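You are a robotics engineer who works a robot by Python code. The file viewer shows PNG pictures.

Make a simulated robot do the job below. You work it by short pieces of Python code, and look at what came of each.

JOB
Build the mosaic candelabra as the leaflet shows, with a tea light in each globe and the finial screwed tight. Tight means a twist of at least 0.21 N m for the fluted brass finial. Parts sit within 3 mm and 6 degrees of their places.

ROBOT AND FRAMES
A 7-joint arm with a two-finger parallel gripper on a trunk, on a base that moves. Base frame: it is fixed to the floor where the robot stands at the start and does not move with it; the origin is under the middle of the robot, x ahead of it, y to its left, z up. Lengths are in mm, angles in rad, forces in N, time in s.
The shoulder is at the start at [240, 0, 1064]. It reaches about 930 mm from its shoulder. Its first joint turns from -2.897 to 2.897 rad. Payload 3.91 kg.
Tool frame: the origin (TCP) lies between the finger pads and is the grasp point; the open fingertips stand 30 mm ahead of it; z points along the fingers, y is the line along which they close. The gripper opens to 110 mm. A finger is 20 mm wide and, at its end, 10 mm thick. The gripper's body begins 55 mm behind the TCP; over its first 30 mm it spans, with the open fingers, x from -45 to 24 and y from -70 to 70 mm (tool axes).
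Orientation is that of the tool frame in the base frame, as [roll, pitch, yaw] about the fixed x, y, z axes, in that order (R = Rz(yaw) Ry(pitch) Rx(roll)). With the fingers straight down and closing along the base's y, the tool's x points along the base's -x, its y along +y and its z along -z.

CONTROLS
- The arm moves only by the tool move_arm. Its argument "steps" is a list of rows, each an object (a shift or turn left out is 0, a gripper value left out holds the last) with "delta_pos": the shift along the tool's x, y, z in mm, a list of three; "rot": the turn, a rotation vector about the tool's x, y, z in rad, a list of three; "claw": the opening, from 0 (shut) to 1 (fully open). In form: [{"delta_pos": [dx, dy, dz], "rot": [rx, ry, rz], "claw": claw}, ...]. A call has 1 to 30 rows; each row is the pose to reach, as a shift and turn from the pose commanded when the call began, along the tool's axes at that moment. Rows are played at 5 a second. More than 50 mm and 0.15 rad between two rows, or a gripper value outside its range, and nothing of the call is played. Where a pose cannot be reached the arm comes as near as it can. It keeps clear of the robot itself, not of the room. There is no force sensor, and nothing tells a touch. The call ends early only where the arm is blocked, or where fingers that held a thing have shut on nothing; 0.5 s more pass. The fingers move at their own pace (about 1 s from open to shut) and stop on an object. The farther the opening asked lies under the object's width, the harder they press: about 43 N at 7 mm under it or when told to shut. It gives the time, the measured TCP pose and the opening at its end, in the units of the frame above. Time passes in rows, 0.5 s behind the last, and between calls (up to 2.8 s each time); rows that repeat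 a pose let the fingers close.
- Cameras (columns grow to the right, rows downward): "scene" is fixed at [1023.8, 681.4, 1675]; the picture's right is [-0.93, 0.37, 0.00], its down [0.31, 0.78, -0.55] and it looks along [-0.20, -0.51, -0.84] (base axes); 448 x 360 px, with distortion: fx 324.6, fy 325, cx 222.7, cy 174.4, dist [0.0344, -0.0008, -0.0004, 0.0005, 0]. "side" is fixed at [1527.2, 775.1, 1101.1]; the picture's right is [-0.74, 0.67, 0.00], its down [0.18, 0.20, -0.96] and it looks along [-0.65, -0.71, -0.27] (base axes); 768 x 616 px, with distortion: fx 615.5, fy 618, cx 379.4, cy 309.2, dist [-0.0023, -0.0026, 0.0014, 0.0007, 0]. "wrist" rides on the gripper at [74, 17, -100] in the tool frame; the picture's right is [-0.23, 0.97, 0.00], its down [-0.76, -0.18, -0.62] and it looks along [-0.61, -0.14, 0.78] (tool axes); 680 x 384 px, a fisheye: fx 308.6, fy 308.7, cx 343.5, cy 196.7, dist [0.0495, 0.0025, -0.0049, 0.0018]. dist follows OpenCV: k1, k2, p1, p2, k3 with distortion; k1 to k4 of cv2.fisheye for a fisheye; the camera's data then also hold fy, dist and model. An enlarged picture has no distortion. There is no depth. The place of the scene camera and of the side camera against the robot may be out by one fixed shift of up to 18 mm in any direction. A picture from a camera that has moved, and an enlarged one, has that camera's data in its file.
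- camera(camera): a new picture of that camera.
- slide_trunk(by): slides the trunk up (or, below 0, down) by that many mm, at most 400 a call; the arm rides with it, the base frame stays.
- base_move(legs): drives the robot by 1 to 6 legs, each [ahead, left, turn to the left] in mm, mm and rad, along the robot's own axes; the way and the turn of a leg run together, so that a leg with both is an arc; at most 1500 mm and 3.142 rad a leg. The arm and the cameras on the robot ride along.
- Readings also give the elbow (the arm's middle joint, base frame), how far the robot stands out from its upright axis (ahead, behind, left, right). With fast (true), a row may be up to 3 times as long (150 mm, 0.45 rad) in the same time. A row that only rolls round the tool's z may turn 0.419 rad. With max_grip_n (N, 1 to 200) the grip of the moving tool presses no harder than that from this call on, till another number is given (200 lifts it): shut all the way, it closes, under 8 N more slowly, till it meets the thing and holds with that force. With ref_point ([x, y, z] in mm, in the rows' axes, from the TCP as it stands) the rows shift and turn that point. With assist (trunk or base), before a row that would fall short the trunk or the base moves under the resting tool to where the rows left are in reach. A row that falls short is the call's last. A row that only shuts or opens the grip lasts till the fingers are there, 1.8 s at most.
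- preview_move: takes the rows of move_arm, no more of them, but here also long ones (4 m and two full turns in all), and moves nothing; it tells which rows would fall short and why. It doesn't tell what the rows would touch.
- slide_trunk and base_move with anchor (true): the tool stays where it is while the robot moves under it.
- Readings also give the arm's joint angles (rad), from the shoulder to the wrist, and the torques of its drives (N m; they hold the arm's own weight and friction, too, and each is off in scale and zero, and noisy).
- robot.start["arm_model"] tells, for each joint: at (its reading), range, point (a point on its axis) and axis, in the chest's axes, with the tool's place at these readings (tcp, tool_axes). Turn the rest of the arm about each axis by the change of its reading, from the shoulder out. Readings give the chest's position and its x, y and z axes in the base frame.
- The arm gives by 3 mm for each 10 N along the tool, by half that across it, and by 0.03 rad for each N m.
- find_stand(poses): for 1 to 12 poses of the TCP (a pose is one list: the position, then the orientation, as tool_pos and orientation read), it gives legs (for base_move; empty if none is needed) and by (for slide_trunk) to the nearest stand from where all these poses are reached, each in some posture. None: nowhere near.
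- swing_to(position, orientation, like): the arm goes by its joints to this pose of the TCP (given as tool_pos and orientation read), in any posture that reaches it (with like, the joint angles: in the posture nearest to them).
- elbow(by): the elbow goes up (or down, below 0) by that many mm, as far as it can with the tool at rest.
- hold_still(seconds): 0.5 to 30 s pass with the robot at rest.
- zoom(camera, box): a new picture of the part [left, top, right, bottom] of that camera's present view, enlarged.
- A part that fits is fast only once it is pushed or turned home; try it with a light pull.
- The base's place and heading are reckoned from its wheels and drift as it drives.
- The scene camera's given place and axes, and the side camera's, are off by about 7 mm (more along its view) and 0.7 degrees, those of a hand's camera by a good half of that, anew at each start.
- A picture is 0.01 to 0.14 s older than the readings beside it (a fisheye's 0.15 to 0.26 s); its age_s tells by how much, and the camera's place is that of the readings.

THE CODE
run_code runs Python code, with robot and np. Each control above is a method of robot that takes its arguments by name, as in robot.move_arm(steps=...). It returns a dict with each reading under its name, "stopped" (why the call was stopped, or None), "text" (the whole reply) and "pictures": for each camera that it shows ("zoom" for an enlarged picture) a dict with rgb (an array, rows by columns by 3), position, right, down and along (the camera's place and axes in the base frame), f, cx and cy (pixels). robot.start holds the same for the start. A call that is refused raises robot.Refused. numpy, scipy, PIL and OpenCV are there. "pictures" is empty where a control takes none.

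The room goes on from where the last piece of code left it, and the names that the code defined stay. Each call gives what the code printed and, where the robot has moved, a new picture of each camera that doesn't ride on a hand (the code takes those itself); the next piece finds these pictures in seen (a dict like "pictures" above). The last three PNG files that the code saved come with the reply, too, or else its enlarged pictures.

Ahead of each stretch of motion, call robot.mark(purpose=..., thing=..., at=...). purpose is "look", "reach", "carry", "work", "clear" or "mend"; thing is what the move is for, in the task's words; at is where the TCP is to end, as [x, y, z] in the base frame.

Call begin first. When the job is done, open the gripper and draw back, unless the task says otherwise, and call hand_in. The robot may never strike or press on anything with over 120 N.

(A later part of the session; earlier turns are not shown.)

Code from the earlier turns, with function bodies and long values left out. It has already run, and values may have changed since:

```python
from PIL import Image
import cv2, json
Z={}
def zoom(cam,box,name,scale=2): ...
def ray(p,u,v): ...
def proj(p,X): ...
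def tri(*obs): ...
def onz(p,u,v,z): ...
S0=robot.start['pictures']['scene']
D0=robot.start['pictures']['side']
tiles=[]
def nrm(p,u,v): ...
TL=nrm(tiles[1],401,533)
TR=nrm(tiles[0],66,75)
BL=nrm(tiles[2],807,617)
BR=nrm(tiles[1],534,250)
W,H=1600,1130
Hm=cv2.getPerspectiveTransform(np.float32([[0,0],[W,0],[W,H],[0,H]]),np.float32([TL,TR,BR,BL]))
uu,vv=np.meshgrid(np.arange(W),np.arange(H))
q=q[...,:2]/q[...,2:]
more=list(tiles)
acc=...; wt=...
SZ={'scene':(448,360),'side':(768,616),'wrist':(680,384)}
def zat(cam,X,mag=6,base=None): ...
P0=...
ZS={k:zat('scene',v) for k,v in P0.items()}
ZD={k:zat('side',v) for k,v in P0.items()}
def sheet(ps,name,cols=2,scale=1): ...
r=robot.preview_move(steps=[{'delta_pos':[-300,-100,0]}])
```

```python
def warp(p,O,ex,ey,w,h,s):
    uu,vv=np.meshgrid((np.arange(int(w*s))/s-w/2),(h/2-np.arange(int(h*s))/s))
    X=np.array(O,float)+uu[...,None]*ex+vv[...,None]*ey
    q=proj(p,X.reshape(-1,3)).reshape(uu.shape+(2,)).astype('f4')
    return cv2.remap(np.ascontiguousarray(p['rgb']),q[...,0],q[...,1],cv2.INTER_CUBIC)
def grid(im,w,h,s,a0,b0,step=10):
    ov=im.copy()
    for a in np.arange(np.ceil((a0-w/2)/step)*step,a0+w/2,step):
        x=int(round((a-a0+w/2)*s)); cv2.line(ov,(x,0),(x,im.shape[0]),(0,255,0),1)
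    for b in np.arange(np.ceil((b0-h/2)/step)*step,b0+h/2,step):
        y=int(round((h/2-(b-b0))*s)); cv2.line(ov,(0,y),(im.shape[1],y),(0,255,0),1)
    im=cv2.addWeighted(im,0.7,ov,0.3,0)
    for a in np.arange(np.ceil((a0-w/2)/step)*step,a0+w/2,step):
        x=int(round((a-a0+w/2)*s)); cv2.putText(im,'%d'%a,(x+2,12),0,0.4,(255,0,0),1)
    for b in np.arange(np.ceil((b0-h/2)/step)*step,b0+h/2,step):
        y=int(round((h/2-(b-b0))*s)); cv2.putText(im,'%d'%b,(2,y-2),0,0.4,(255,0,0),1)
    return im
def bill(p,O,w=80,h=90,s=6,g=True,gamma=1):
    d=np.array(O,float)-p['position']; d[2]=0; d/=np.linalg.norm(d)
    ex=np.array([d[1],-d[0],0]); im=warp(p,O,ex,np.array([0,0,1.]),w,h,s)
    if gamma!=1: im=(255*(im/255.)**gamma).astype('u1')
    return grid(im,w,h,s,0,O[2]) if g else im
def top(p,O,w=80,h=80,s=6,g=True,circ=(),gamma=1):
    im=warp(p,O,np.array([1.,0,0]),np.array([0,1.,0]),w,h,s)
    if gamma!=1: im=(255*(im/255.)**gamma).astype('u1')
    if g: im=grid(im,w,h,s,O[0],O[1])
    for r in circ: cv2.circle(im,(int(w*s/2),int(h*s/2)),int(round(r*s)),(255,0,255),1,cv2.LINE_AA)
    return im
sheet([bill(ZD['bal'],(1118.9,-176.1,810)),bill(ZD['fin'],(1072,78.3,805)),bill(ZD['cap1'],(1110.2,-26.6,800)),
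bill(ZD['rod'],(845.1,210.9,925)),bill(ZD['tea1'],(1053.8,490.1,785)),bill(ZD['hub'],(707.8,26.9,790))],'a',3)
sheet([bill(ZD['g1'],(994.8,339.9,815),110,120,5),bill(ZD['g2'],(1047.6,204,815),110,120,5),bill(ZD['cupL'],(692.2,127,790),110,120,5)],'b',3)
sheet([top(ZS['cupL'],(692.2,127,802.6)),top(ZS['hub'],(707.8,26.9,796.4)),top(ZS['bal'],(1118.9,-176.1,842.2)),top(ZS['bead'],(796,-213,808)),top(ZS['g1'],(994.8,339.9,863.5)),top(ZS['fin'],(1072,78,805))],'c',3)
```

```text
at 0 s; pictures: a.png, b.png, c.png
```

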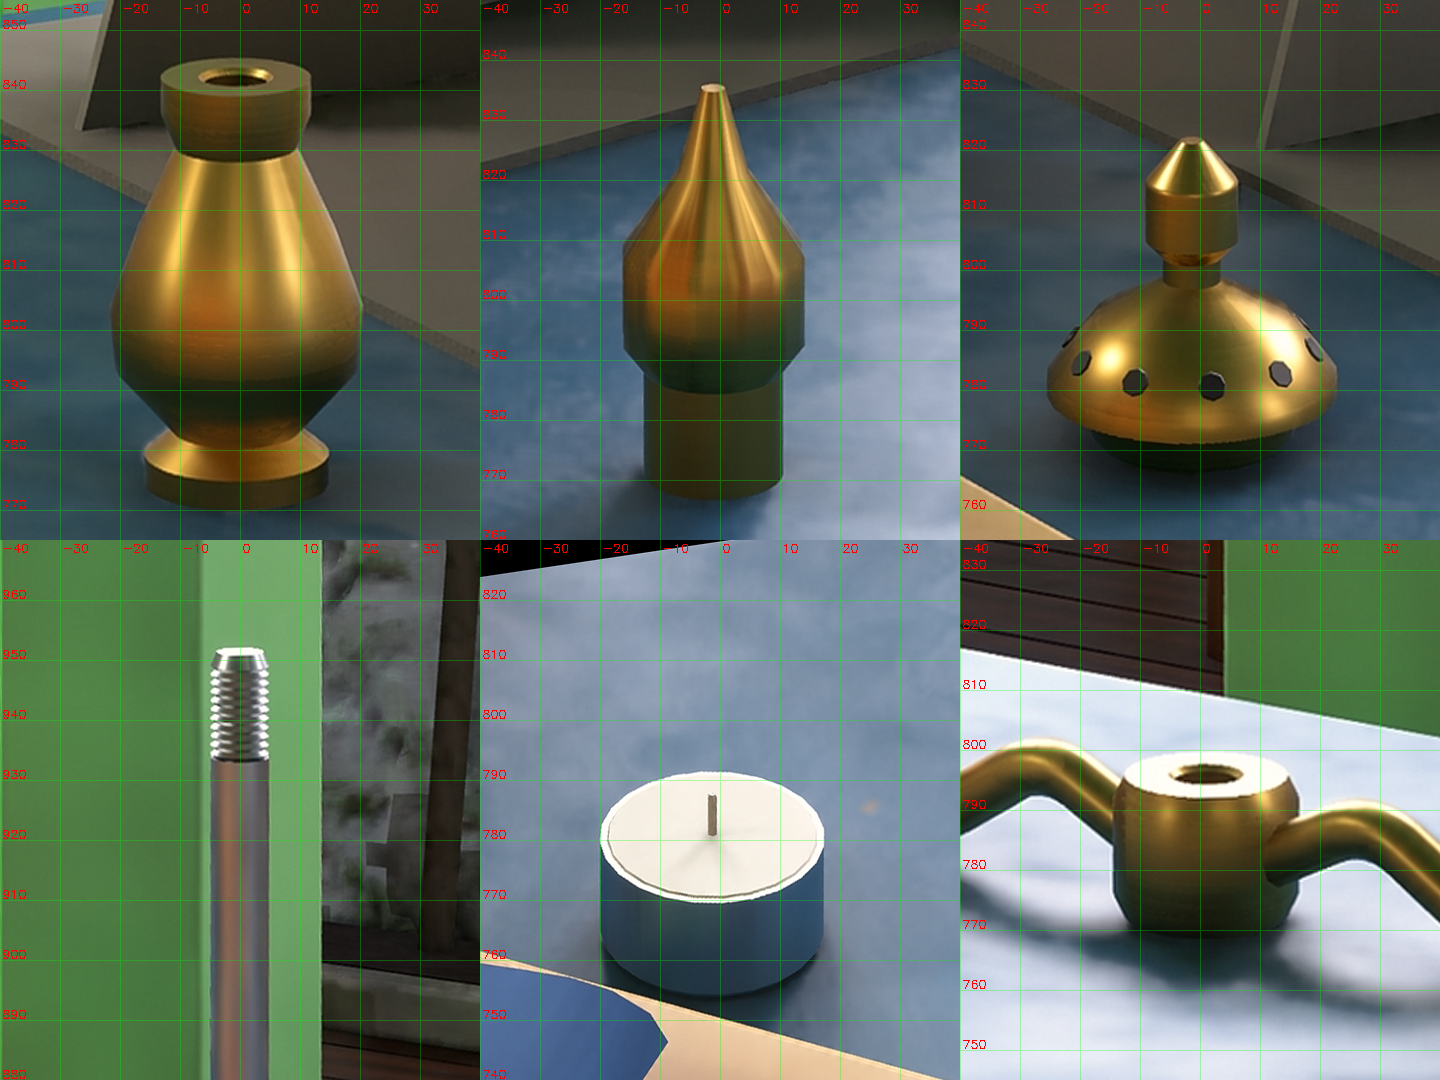

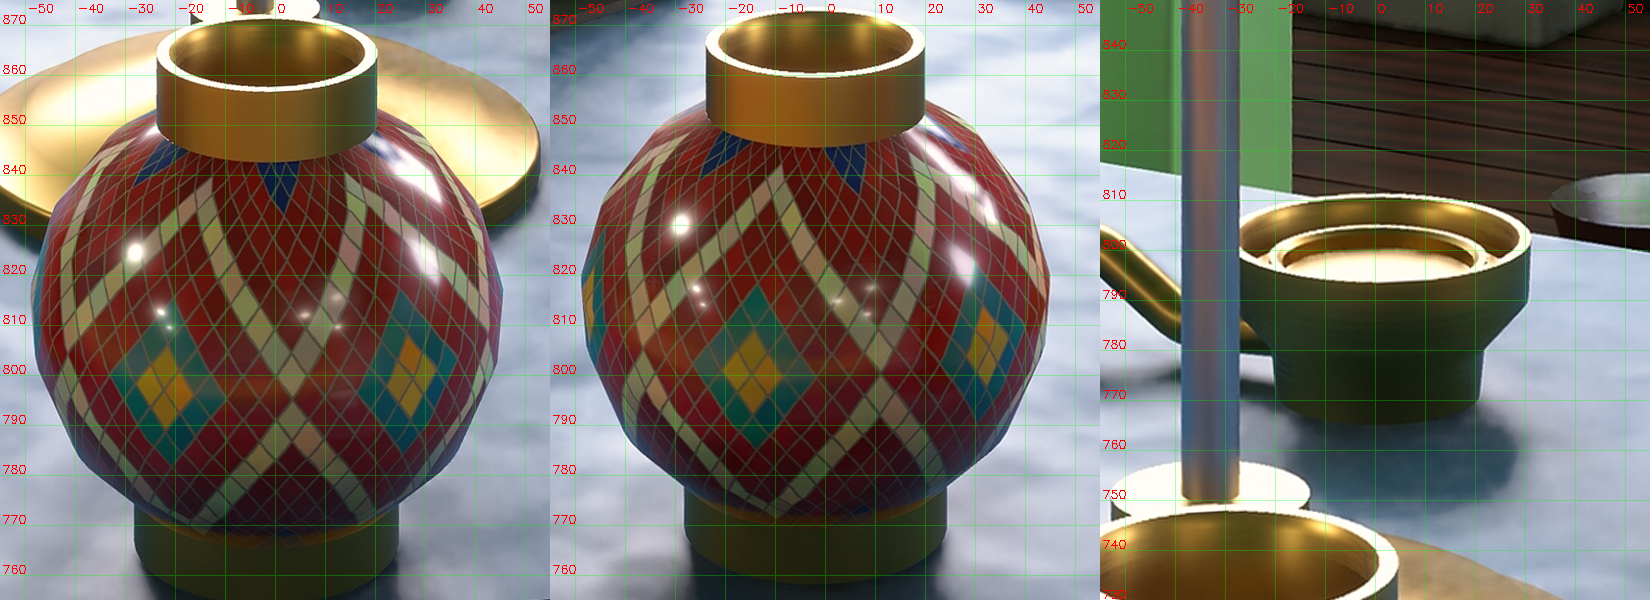

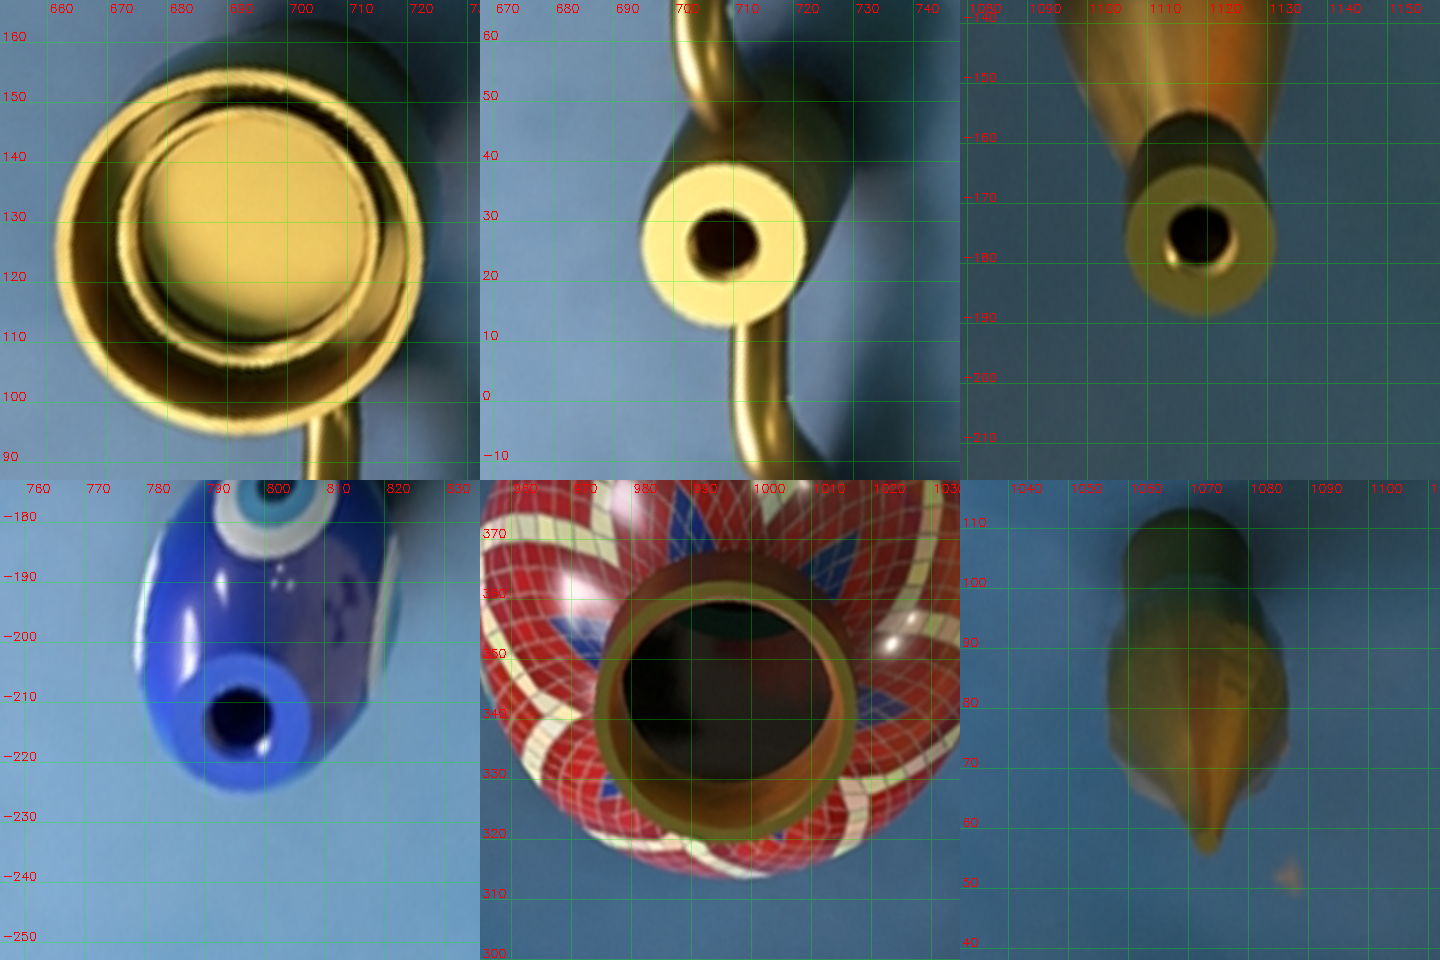

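```python
print('fin near foot',tri((Z['z3'],357/2,190/2),(Z['s1'],378,275)))
print('fin far foot',tri((tiles[1],131/2,568/2),(Z['s1'],45,161)))
zf=zat('side',(1010,-230,950),3); 
hs=zat('scene',(470,347,1160),3); hd=zat('side',(470,347,1170),3.2)
sheet([hd,zf],'a'); sheet([hs],'b',1,2.5)
print(onz(S0,322,92,0), onz(S0,305,85,0))
print(robot.find_stand(poses=[[1170,-414,810,np.pi,0,np.pi]])['text'])
print(robot.find_stand(poses=[[1119,-176,860,np.pi,0,np.pi],[1054,490,810,np.pi,0,np.pi],[708,27,810,np.pi,0,np.pi],[845,211,1040,np.pi,0,np.pi]])['text'])
```

```text
fin near foot (array([ 985.9,  339.4, 1156.1]), [108.0, 108.0])
fin far foot (array([1017.5,  163.3, 1188.1]), [47.2, 47.2])
[-330.0984942  -728.20898007    0.        ] [-252.61312709 -840.51595779    0.        ]
legs: [[375.0, -300.0, 0.0]]
by: 0.0
legs: None
by: None
at 0 s; pictures: scene, side, a.png, b.png
```

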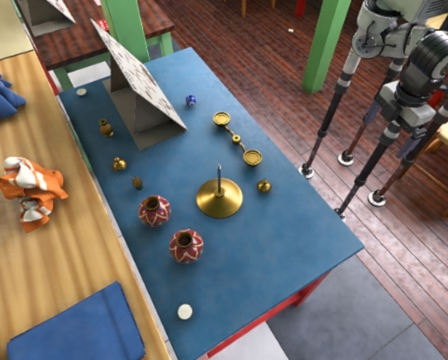

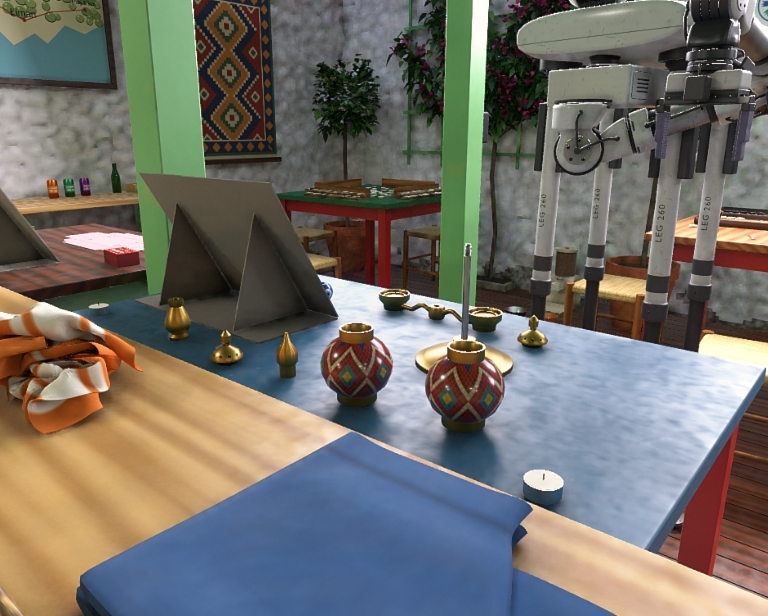

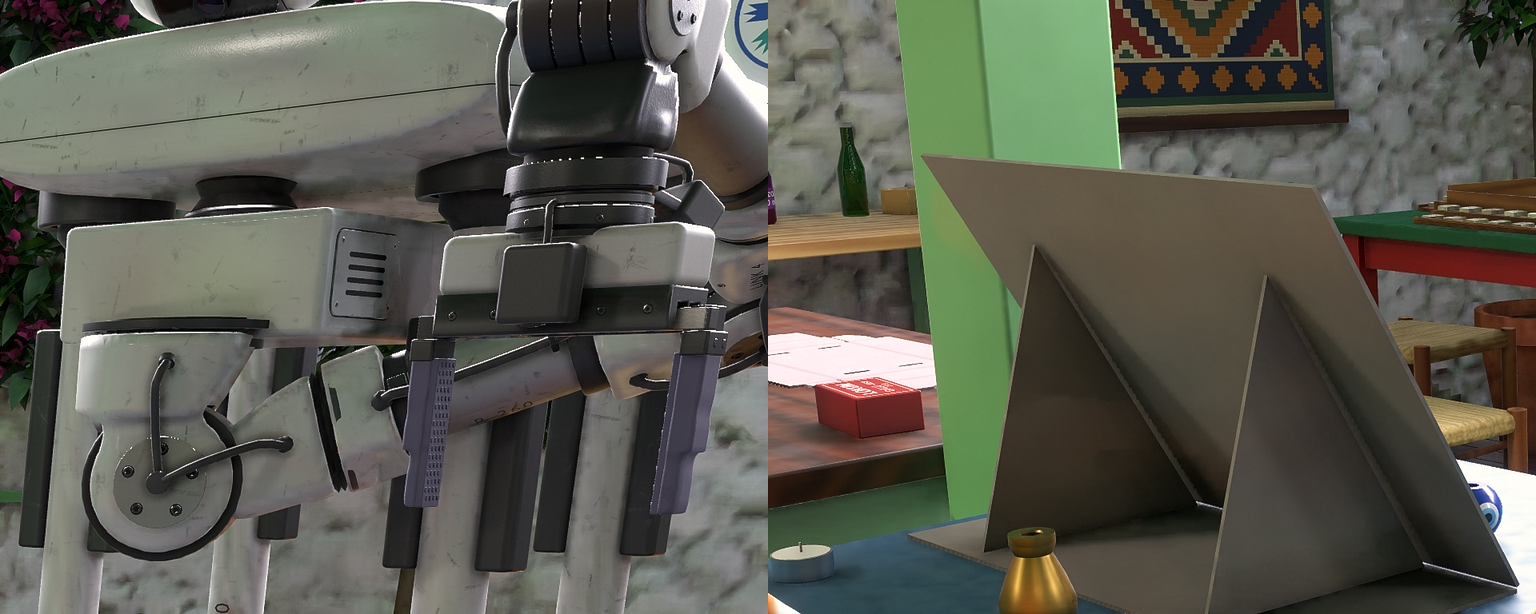

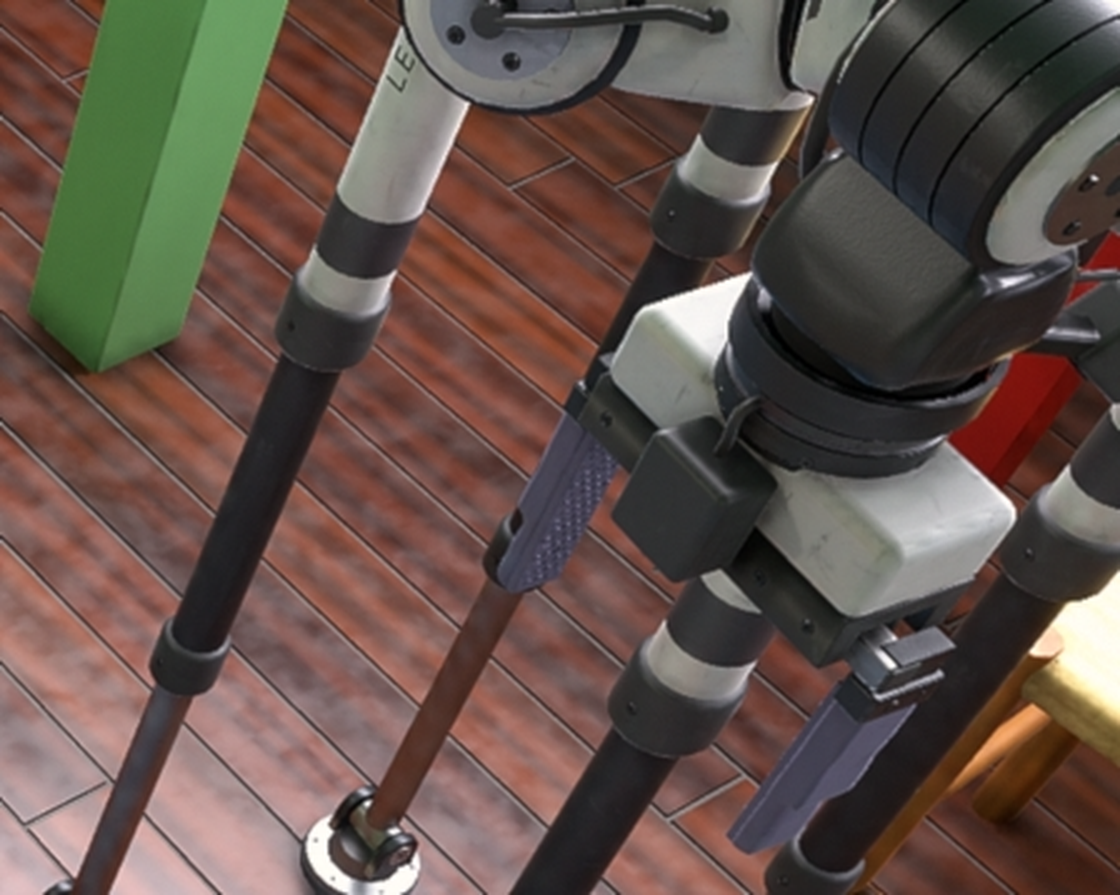

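```python
from scipy.spatial.transform import Rotation as Rot, Slerp
from scipy.optimize import least_squares
print('fin near foot',tri((Z['z3'],357/2,190/2),(ZD['fin'],56,166)))
print('fin far foot',tri((tiles[1],131/2,568/2),(zf,985-768,551)))
print('card far corner',tri((tiles[1],26/2,436/2),(zf,908-768,537)))
o,d=ray(zf,1267-768,276); n=np.array([-0.133,0.991,0]); F1=tri((Z['z3'],357/2,190/2),(ZD['fin'],56,166))[0]; print('fin top',o+d*((F1-o)@n)/(d@n))
def RT(r): return Rot.from_euler('xyz',r['orientation']).as_matrix(), np.array(r['tool_pos'],float)
R0,T0=RT(robot.start)
for nme,a,b in [('s1',(607,420),(452,315)),('s3',(759,579),(604,311)),('s4',(808,628),(648,309)),('tipR in front',(510,590),(418,507)),('tipL in front',(727,836),(650,513)),('tipL out front',(752,853),(668,514))]:
    X,e=tri((hs,(a[0]+.5)/2.5-.5,(a[1]+.5)/2.5-.5),(hd,*b)); print(nme,X,e,((X-T0)@R0).round(1))
AM=robot.start['arm_model']; AP=np.array(AM['point']); AA=np.array(AM['axis']); AA/=np.linalg.norm(AA,axis=1)[:,None]; Q0=np.array(AM['at']); QR=np.array(AM['range'])
def fk(q,base=(0,0,0),zc=1064.):
    R=Rot.from_euler('z',base[2]).as_matrix(); t=np.array([base[0],base[1],zc])+R@np.array([140.,0,0]); pts=[]
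    for i in range(7):
        pts.append(R@AP[i]+t)
        Ri=cv2.Rodrigues(AA[i]*(q[i]-Q0[i]))[0]; t=t+R@(AP[i]-Ri@AP[i]); R=R@Ri
    return R@np.array(AM['tool_axes']).T, R@np.array(AM['tcp'])+t, np.array(pts)
def ik(Rt,Tt,q0,base,zc,q3=None):
    def f(q):
        R,T,p=fk(q,base,zc)
        return np.r_[(T-Tt),300*Rot.from_matrix(R@Rt.T).as_rotvec(),20*(q[2]-(q3 if q3 is not None else q0[2]))]
    s=least_squares(f,np.clip(q0,QR[:,0]+1e-3,QR[:,1]-1e-3),bounds=(QR[:,0],QR[:,1]))
    return s.x,np.linalg.norm(s.fun[:6])
def ori(az,tilt=0):
    # az: azimuth (deg) of the camera side (tool x); tilt>0 leans the wrist to the camera side
    a=np.radians(az);t=np.radians(tilt); h=np.array([np.cos(a),np.sin(a),0]); up=np.array([0,0,1.])
    z=-np.cos(t)*up-np.sin(t)*h; x=np.cos(t)*h-np.sin(t)*up
    return np.stack([x,np.cross(z,x),z],1)
print(fk(robot.start['joint angles'])[:2], ori(180))
```

```text
fin near foot (array([1035.7, -142.9,  777.1]), [0.6, 0.6])
fin far foot (array([1067.2, -374.8,  782.1]), [0.5, 0.5])
card far corner (array([1087.3, -454.2,  779.5]), [0.6, 0.6])
fin top [ 978.03654734 -150.63888921  973.74420969]
s1 [ 503.2  320.  1158. ] [3.7, 3.7] [-33.1 -27.4 -66.7]
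s3 [ 501.   388.7 1157. ] [4.8, 4.8] [-31.   41.3 -65.8]
s4 [ 500.2  408.1 1157. ] [4.2, 4.2] [-30.2  60.7 -65.8]
tipR in front [ 488.2  307.9 1065.1] [3.7, 3.7] [-18.2 -39.4  26.2]
tipL in front [ 486.2  417.8 1064.9] [3.8, 3.8] [-16.3  70.5  26.3]
tipL out front [ 482.9  425.3 1064.4] [3.3, 3.3] [-13.   78.   26.8]
(array([[-1.00000002e+00, -3.49712593e-04,  1.49043554e-04],
       [-3.49867451e-04,  9.99999801e-01, -6.37181242e-04],
       [-1.48760650e-04, -6.37143333e-04, -9.99999851e-01]]), array([ 469.55590568,  347.69855925, 1090.06750369])) [[-1.0000000e+00  1.2246468e-16  0.0000000e+00]
 [ 1.2246468e-16  1.0000000e+00 -0.0000000e+00]
 [ 0.0000000e+00  0.0000000e+00 -1.0000000e+00]]
at 0 s; pictures: none, as the robot has not moved
```

```python
W0=robot.camera(camera='wrist')['pictures']['wrist']
def zpx(cam,u,v,mag):
    W,H=SZ[cam]; w=W/mag;h=H/mag
    l=min(max(u-w/2,0),W-w); t=min(max(v-h/2,0),H-h)
    return robot.zoom(camera=cam,box=[int(round(l)),int(round(t)),int(round(l+w)),int(round(t+h))])['pictures']['zoom']
WZ0=[zpx('wrist',*a) for a in [(293,190,6),(135,255,6),(458,45,6),(50,228,6),(225,175,5),(465,125,5)]]
sheet(WZ0,'a',2)
for p in WZ0: print({k:v for k,v in p.items() if k!='rgb'})
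c1s=zpx('scene',364,247,6); c1d=zpx('side',740,368,6); c2s=zpx('scene',191,47,6)
fs=zat('scene',(480,363,1075),5); fd=zat('side',(480,363,1100),4)
sheet([c1s,c2s,fs,ZS['cap2']],'b',2,1.6); sheet([c1d,fd],'c')
```

```text
{'position': array([ 397.9,  365.7, 1189.3]), 'right': array([0.2269, 0.9739, 0.0022]), 'down': array([ 0.7619, -0.1789,  0.6226]), 'along': array([ 0.6067, -0.1397, -0.7826]), 'f': 1774.0, 'cx': 642.6, 'cy': 380.3, 'age_s': 0.228}
{'position': array([ 397.9,  365.7, 1189.3]), 'right': array([0.2269, 0.9739, 0.0022]), 'down': array([ 0.7619, -0.1789,  0.6226]), 'along': array([ 0.6067, -0.1397, -0.7826]), 'f': 1121.6, 'cx': 1272.7, 'cy': 72.0, 'age_s': 0.228}
{'position': array([ 397.9,  365.7, 1189.3]), 'right': array([0.2269, 0.9739, 0.0022]), 'down': array([ 0.7619, -0.1789,  0.6226]), 'along': array([ 0.6067, -0.1397, -0.7826]), 'f': 1382.4, 'cx': -271.9, 'cy': 1132.3, 'age_s': 0.228}
{'position': array([ 397.9,  365.7, 1189.3]), 'right': array([0.2269, 0.9739, 0.0022]), 'down': array([ 0.7619, -0.1789,  0.6226]), 'along': array([ 0.6067, -0.1397, -0.7826]), 'f': 743.9, 'cx': 1342.6, 'cy': 217.5, 'age_s': 0.228}
{'position': array([ 397.9,  365.7, 1189.3]), 'right': array([0.2269, 0.9739, 0.0022]), 'down': array([ 0.7619, -0.1789,  0.6226]), 'along': array([ 0.6067, -0.1397, -0.7826]), 'f': 1311.0, 'cx': 896.0, 'cy': 444.7, 'age_s': 0.228}
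{'position': array([ 397.9,  365.7, 1189.3]), 'right': array([0.2269, 0.9739, 0.0022]), 'down': array([ 0.7619, -0.1789,  0.6226]), 'along': array([ 0.6067, -0.1397, -0.7826]), 'f': 1252.7, 'cx': -220.1, 'cy': 669.5, 'age_s': 0.228}
at 0 s; pictures: b.png, c.png
```

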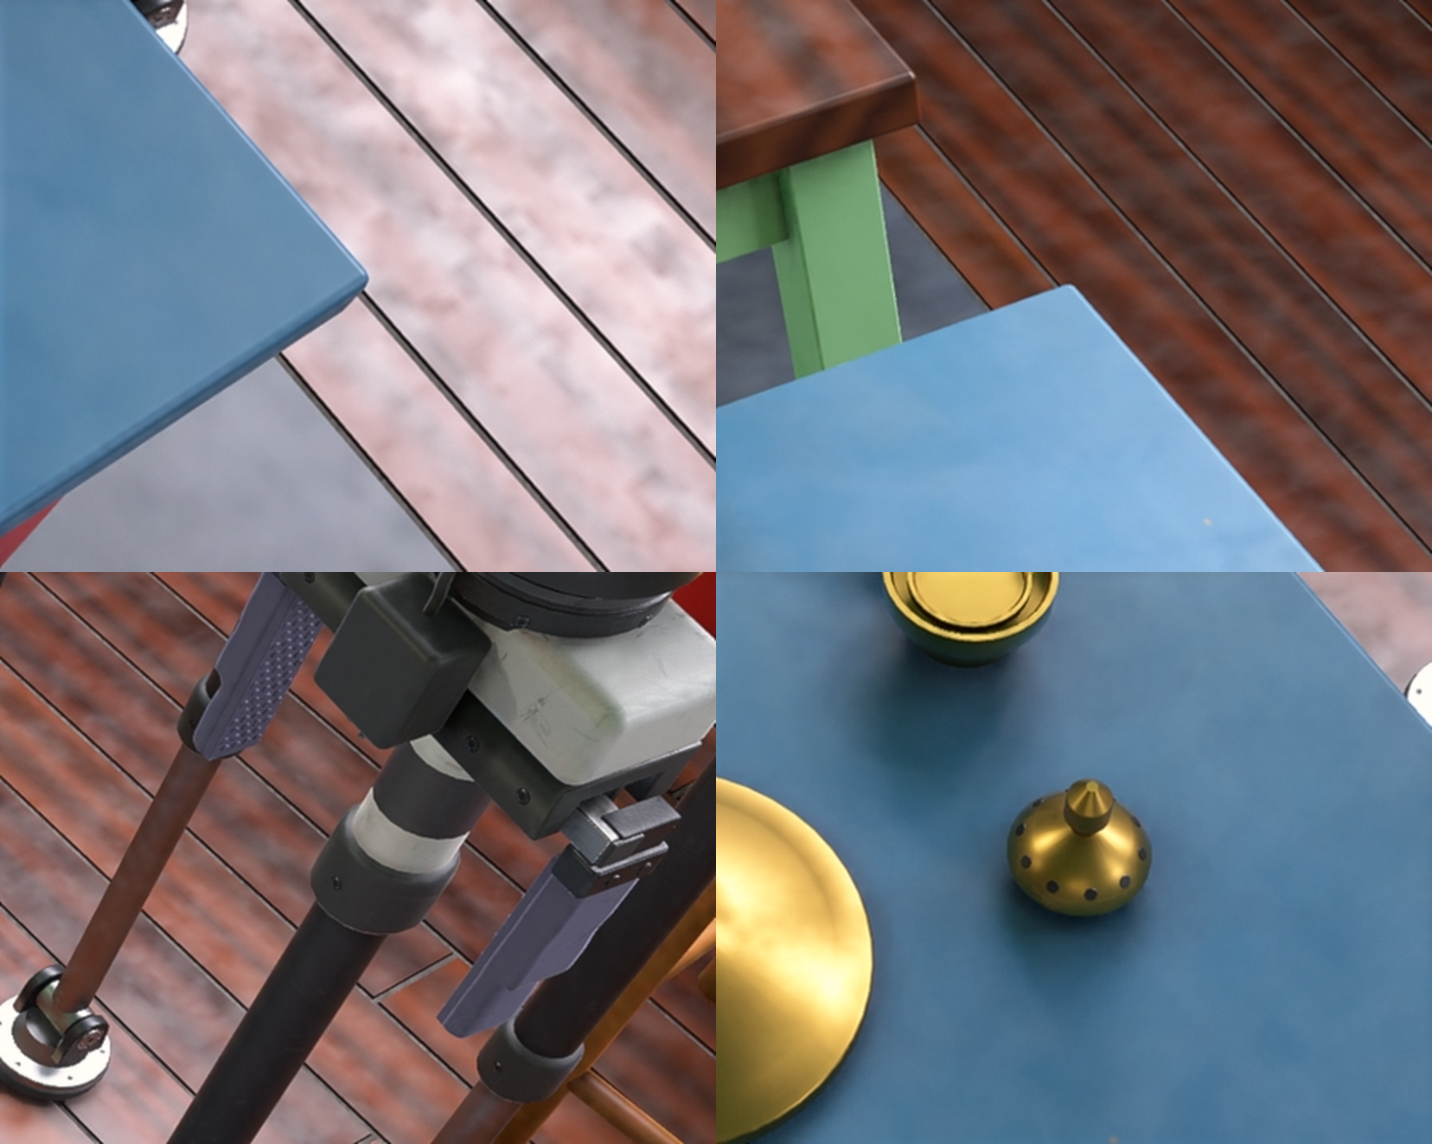

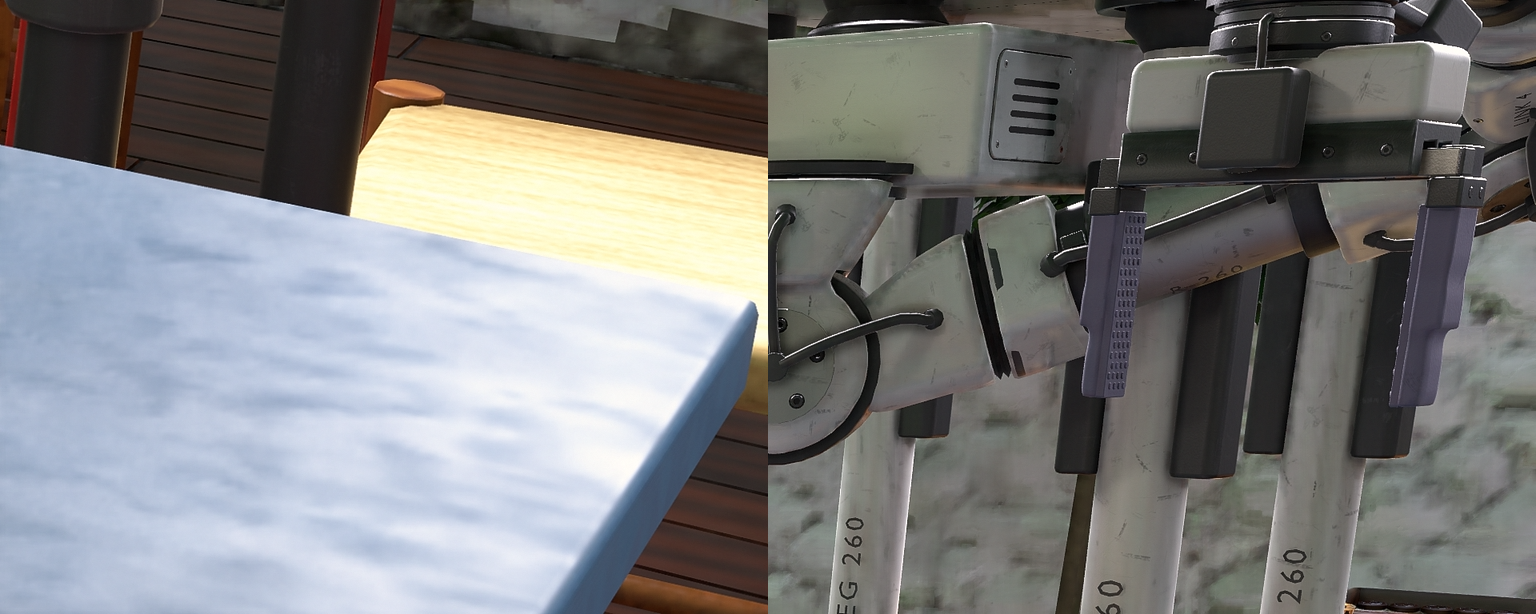

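View /workdir/runs/start0/a.png

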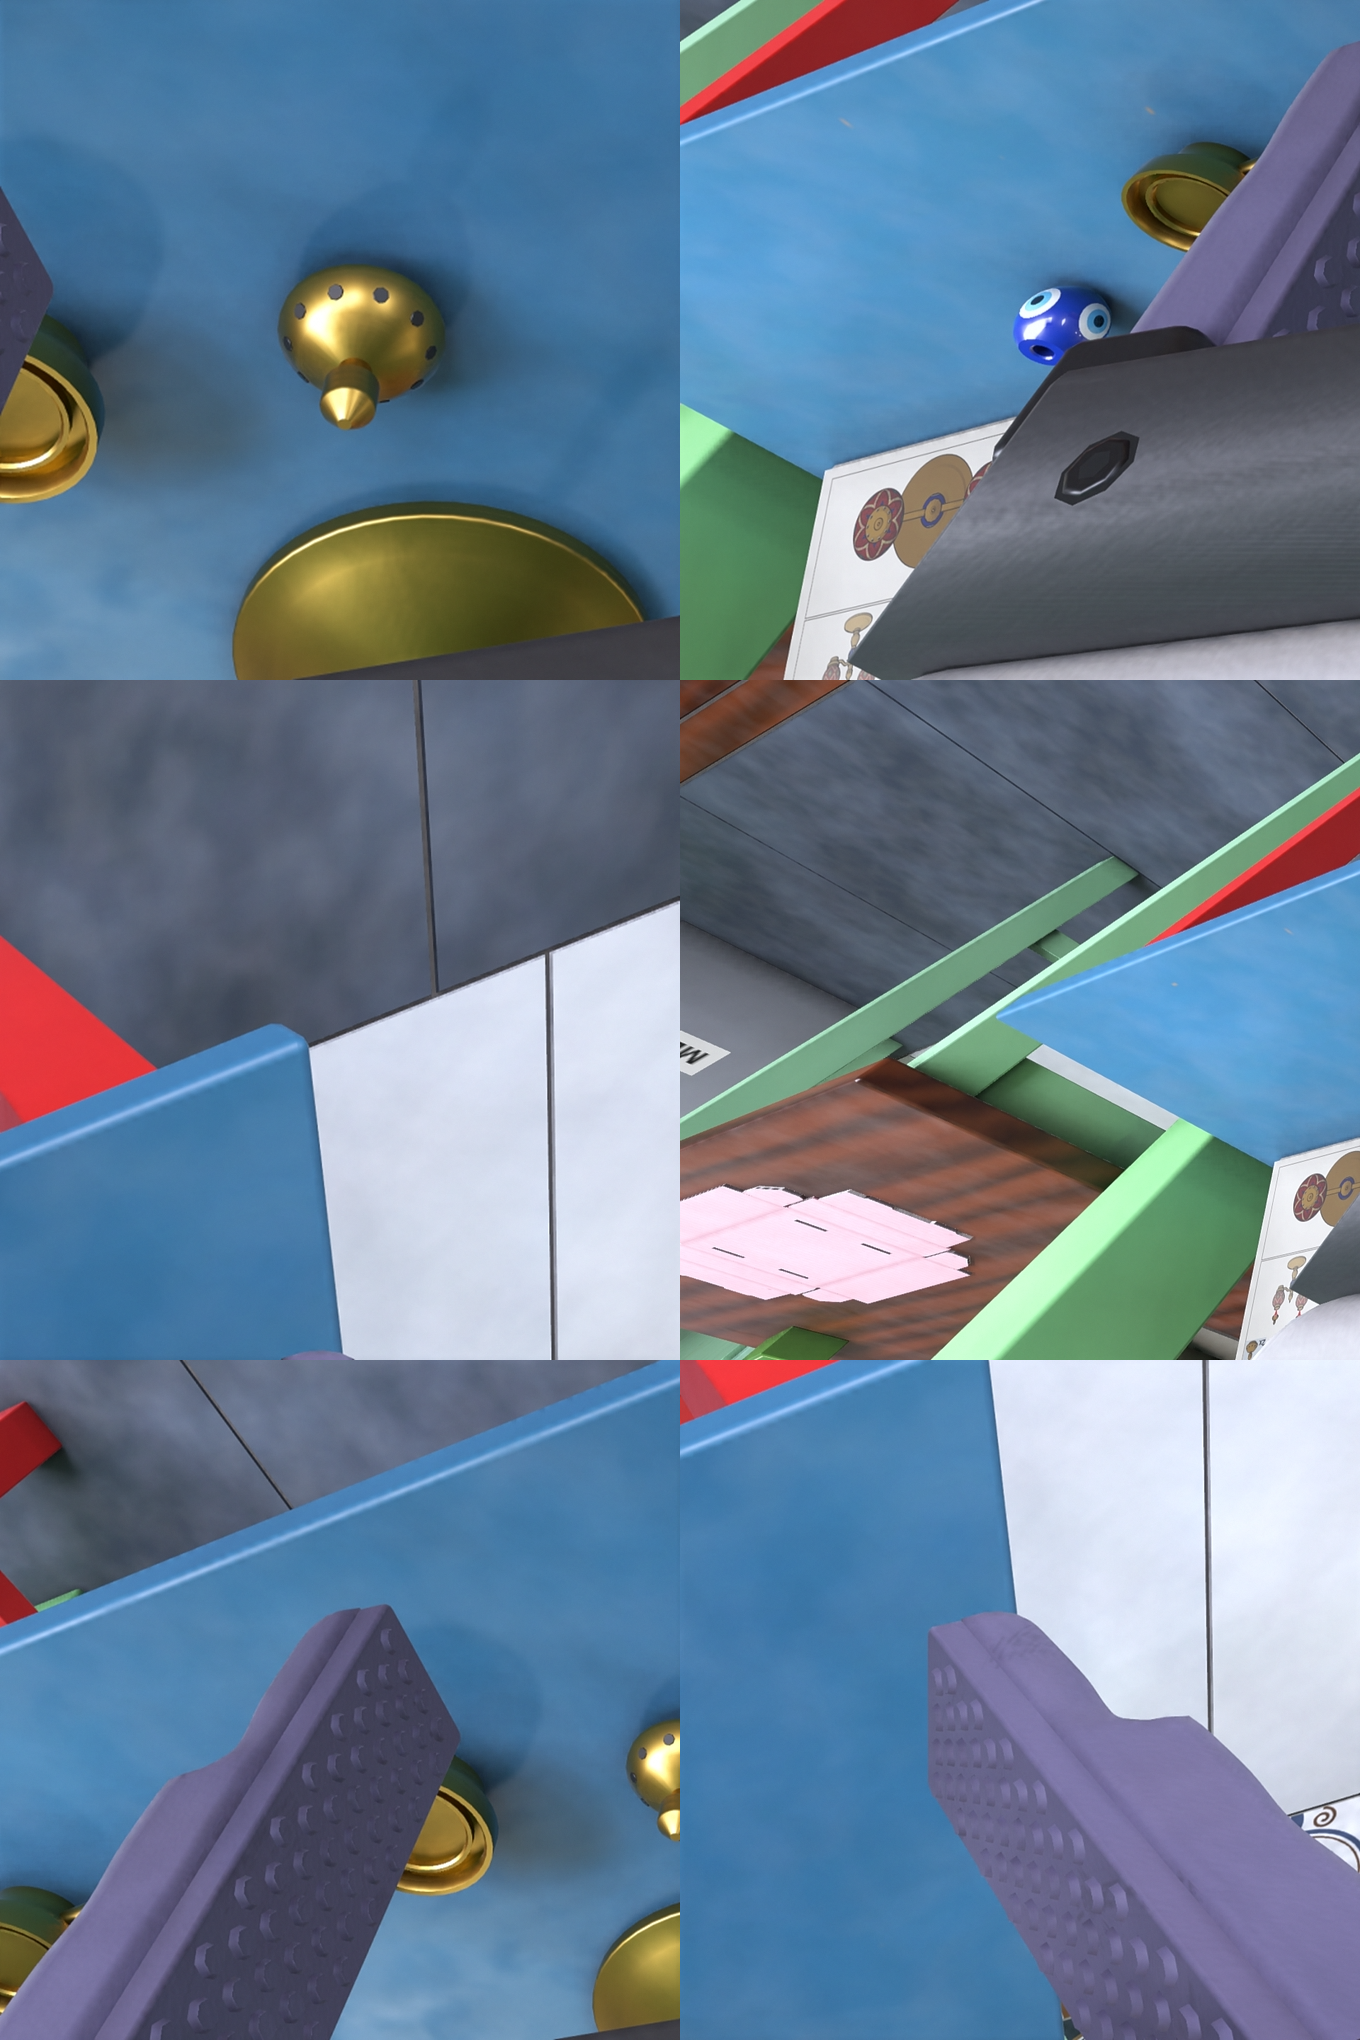

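```python
def crop(p,c,half=60,s=4):
    # returns enlarged crop; pixel (u,v) of the crop -> (c0-half+u/s, c1-half+v/s)
    M=np.array([[1/s,0,c[0]-half],[0,1/s,c[1]-half]])
    return cv2.warpAffine(np.ascontiguousarray(p['rgb']),M,(int(2*half*s),int(2*half*s)),flags=cv2.INTER_CUBIC|cv2.WARP_INVERSE_MAP)
G=dict(rod=(845.1,210.9,951.5),bal=(1118.9,-176.1,842.2),fin=(1072,78.3,834.7),cap1=(1110.2,-26.6,821.1),cap2=(707.4,241,822.5),tea1=(1053.8,490.1,781.3),tea2=(1170.2,-414,791.4),hub=(707.8,26.9,796.4),bead=(796,-213,808),cupR=(724.5,-70.1,805.9),g1=(994.8,339.9,863.5),g2=(1047.6,204,865.4))
CS={k:proj(ZS[k],np.array(v))[0] for k,v in G.items()}
CD={k:proj(ZD[k],np.array(v))[0] for k,v in G.items()}
sheet([crop(ZS[k],CS[k],60,3) for k in G],'ca',4)
sheet([crop(ZD[k],CD[k],180,1) for k in G],'cb',4)
```

```text
at 0 s; pictures: ca.png, cb.png
```

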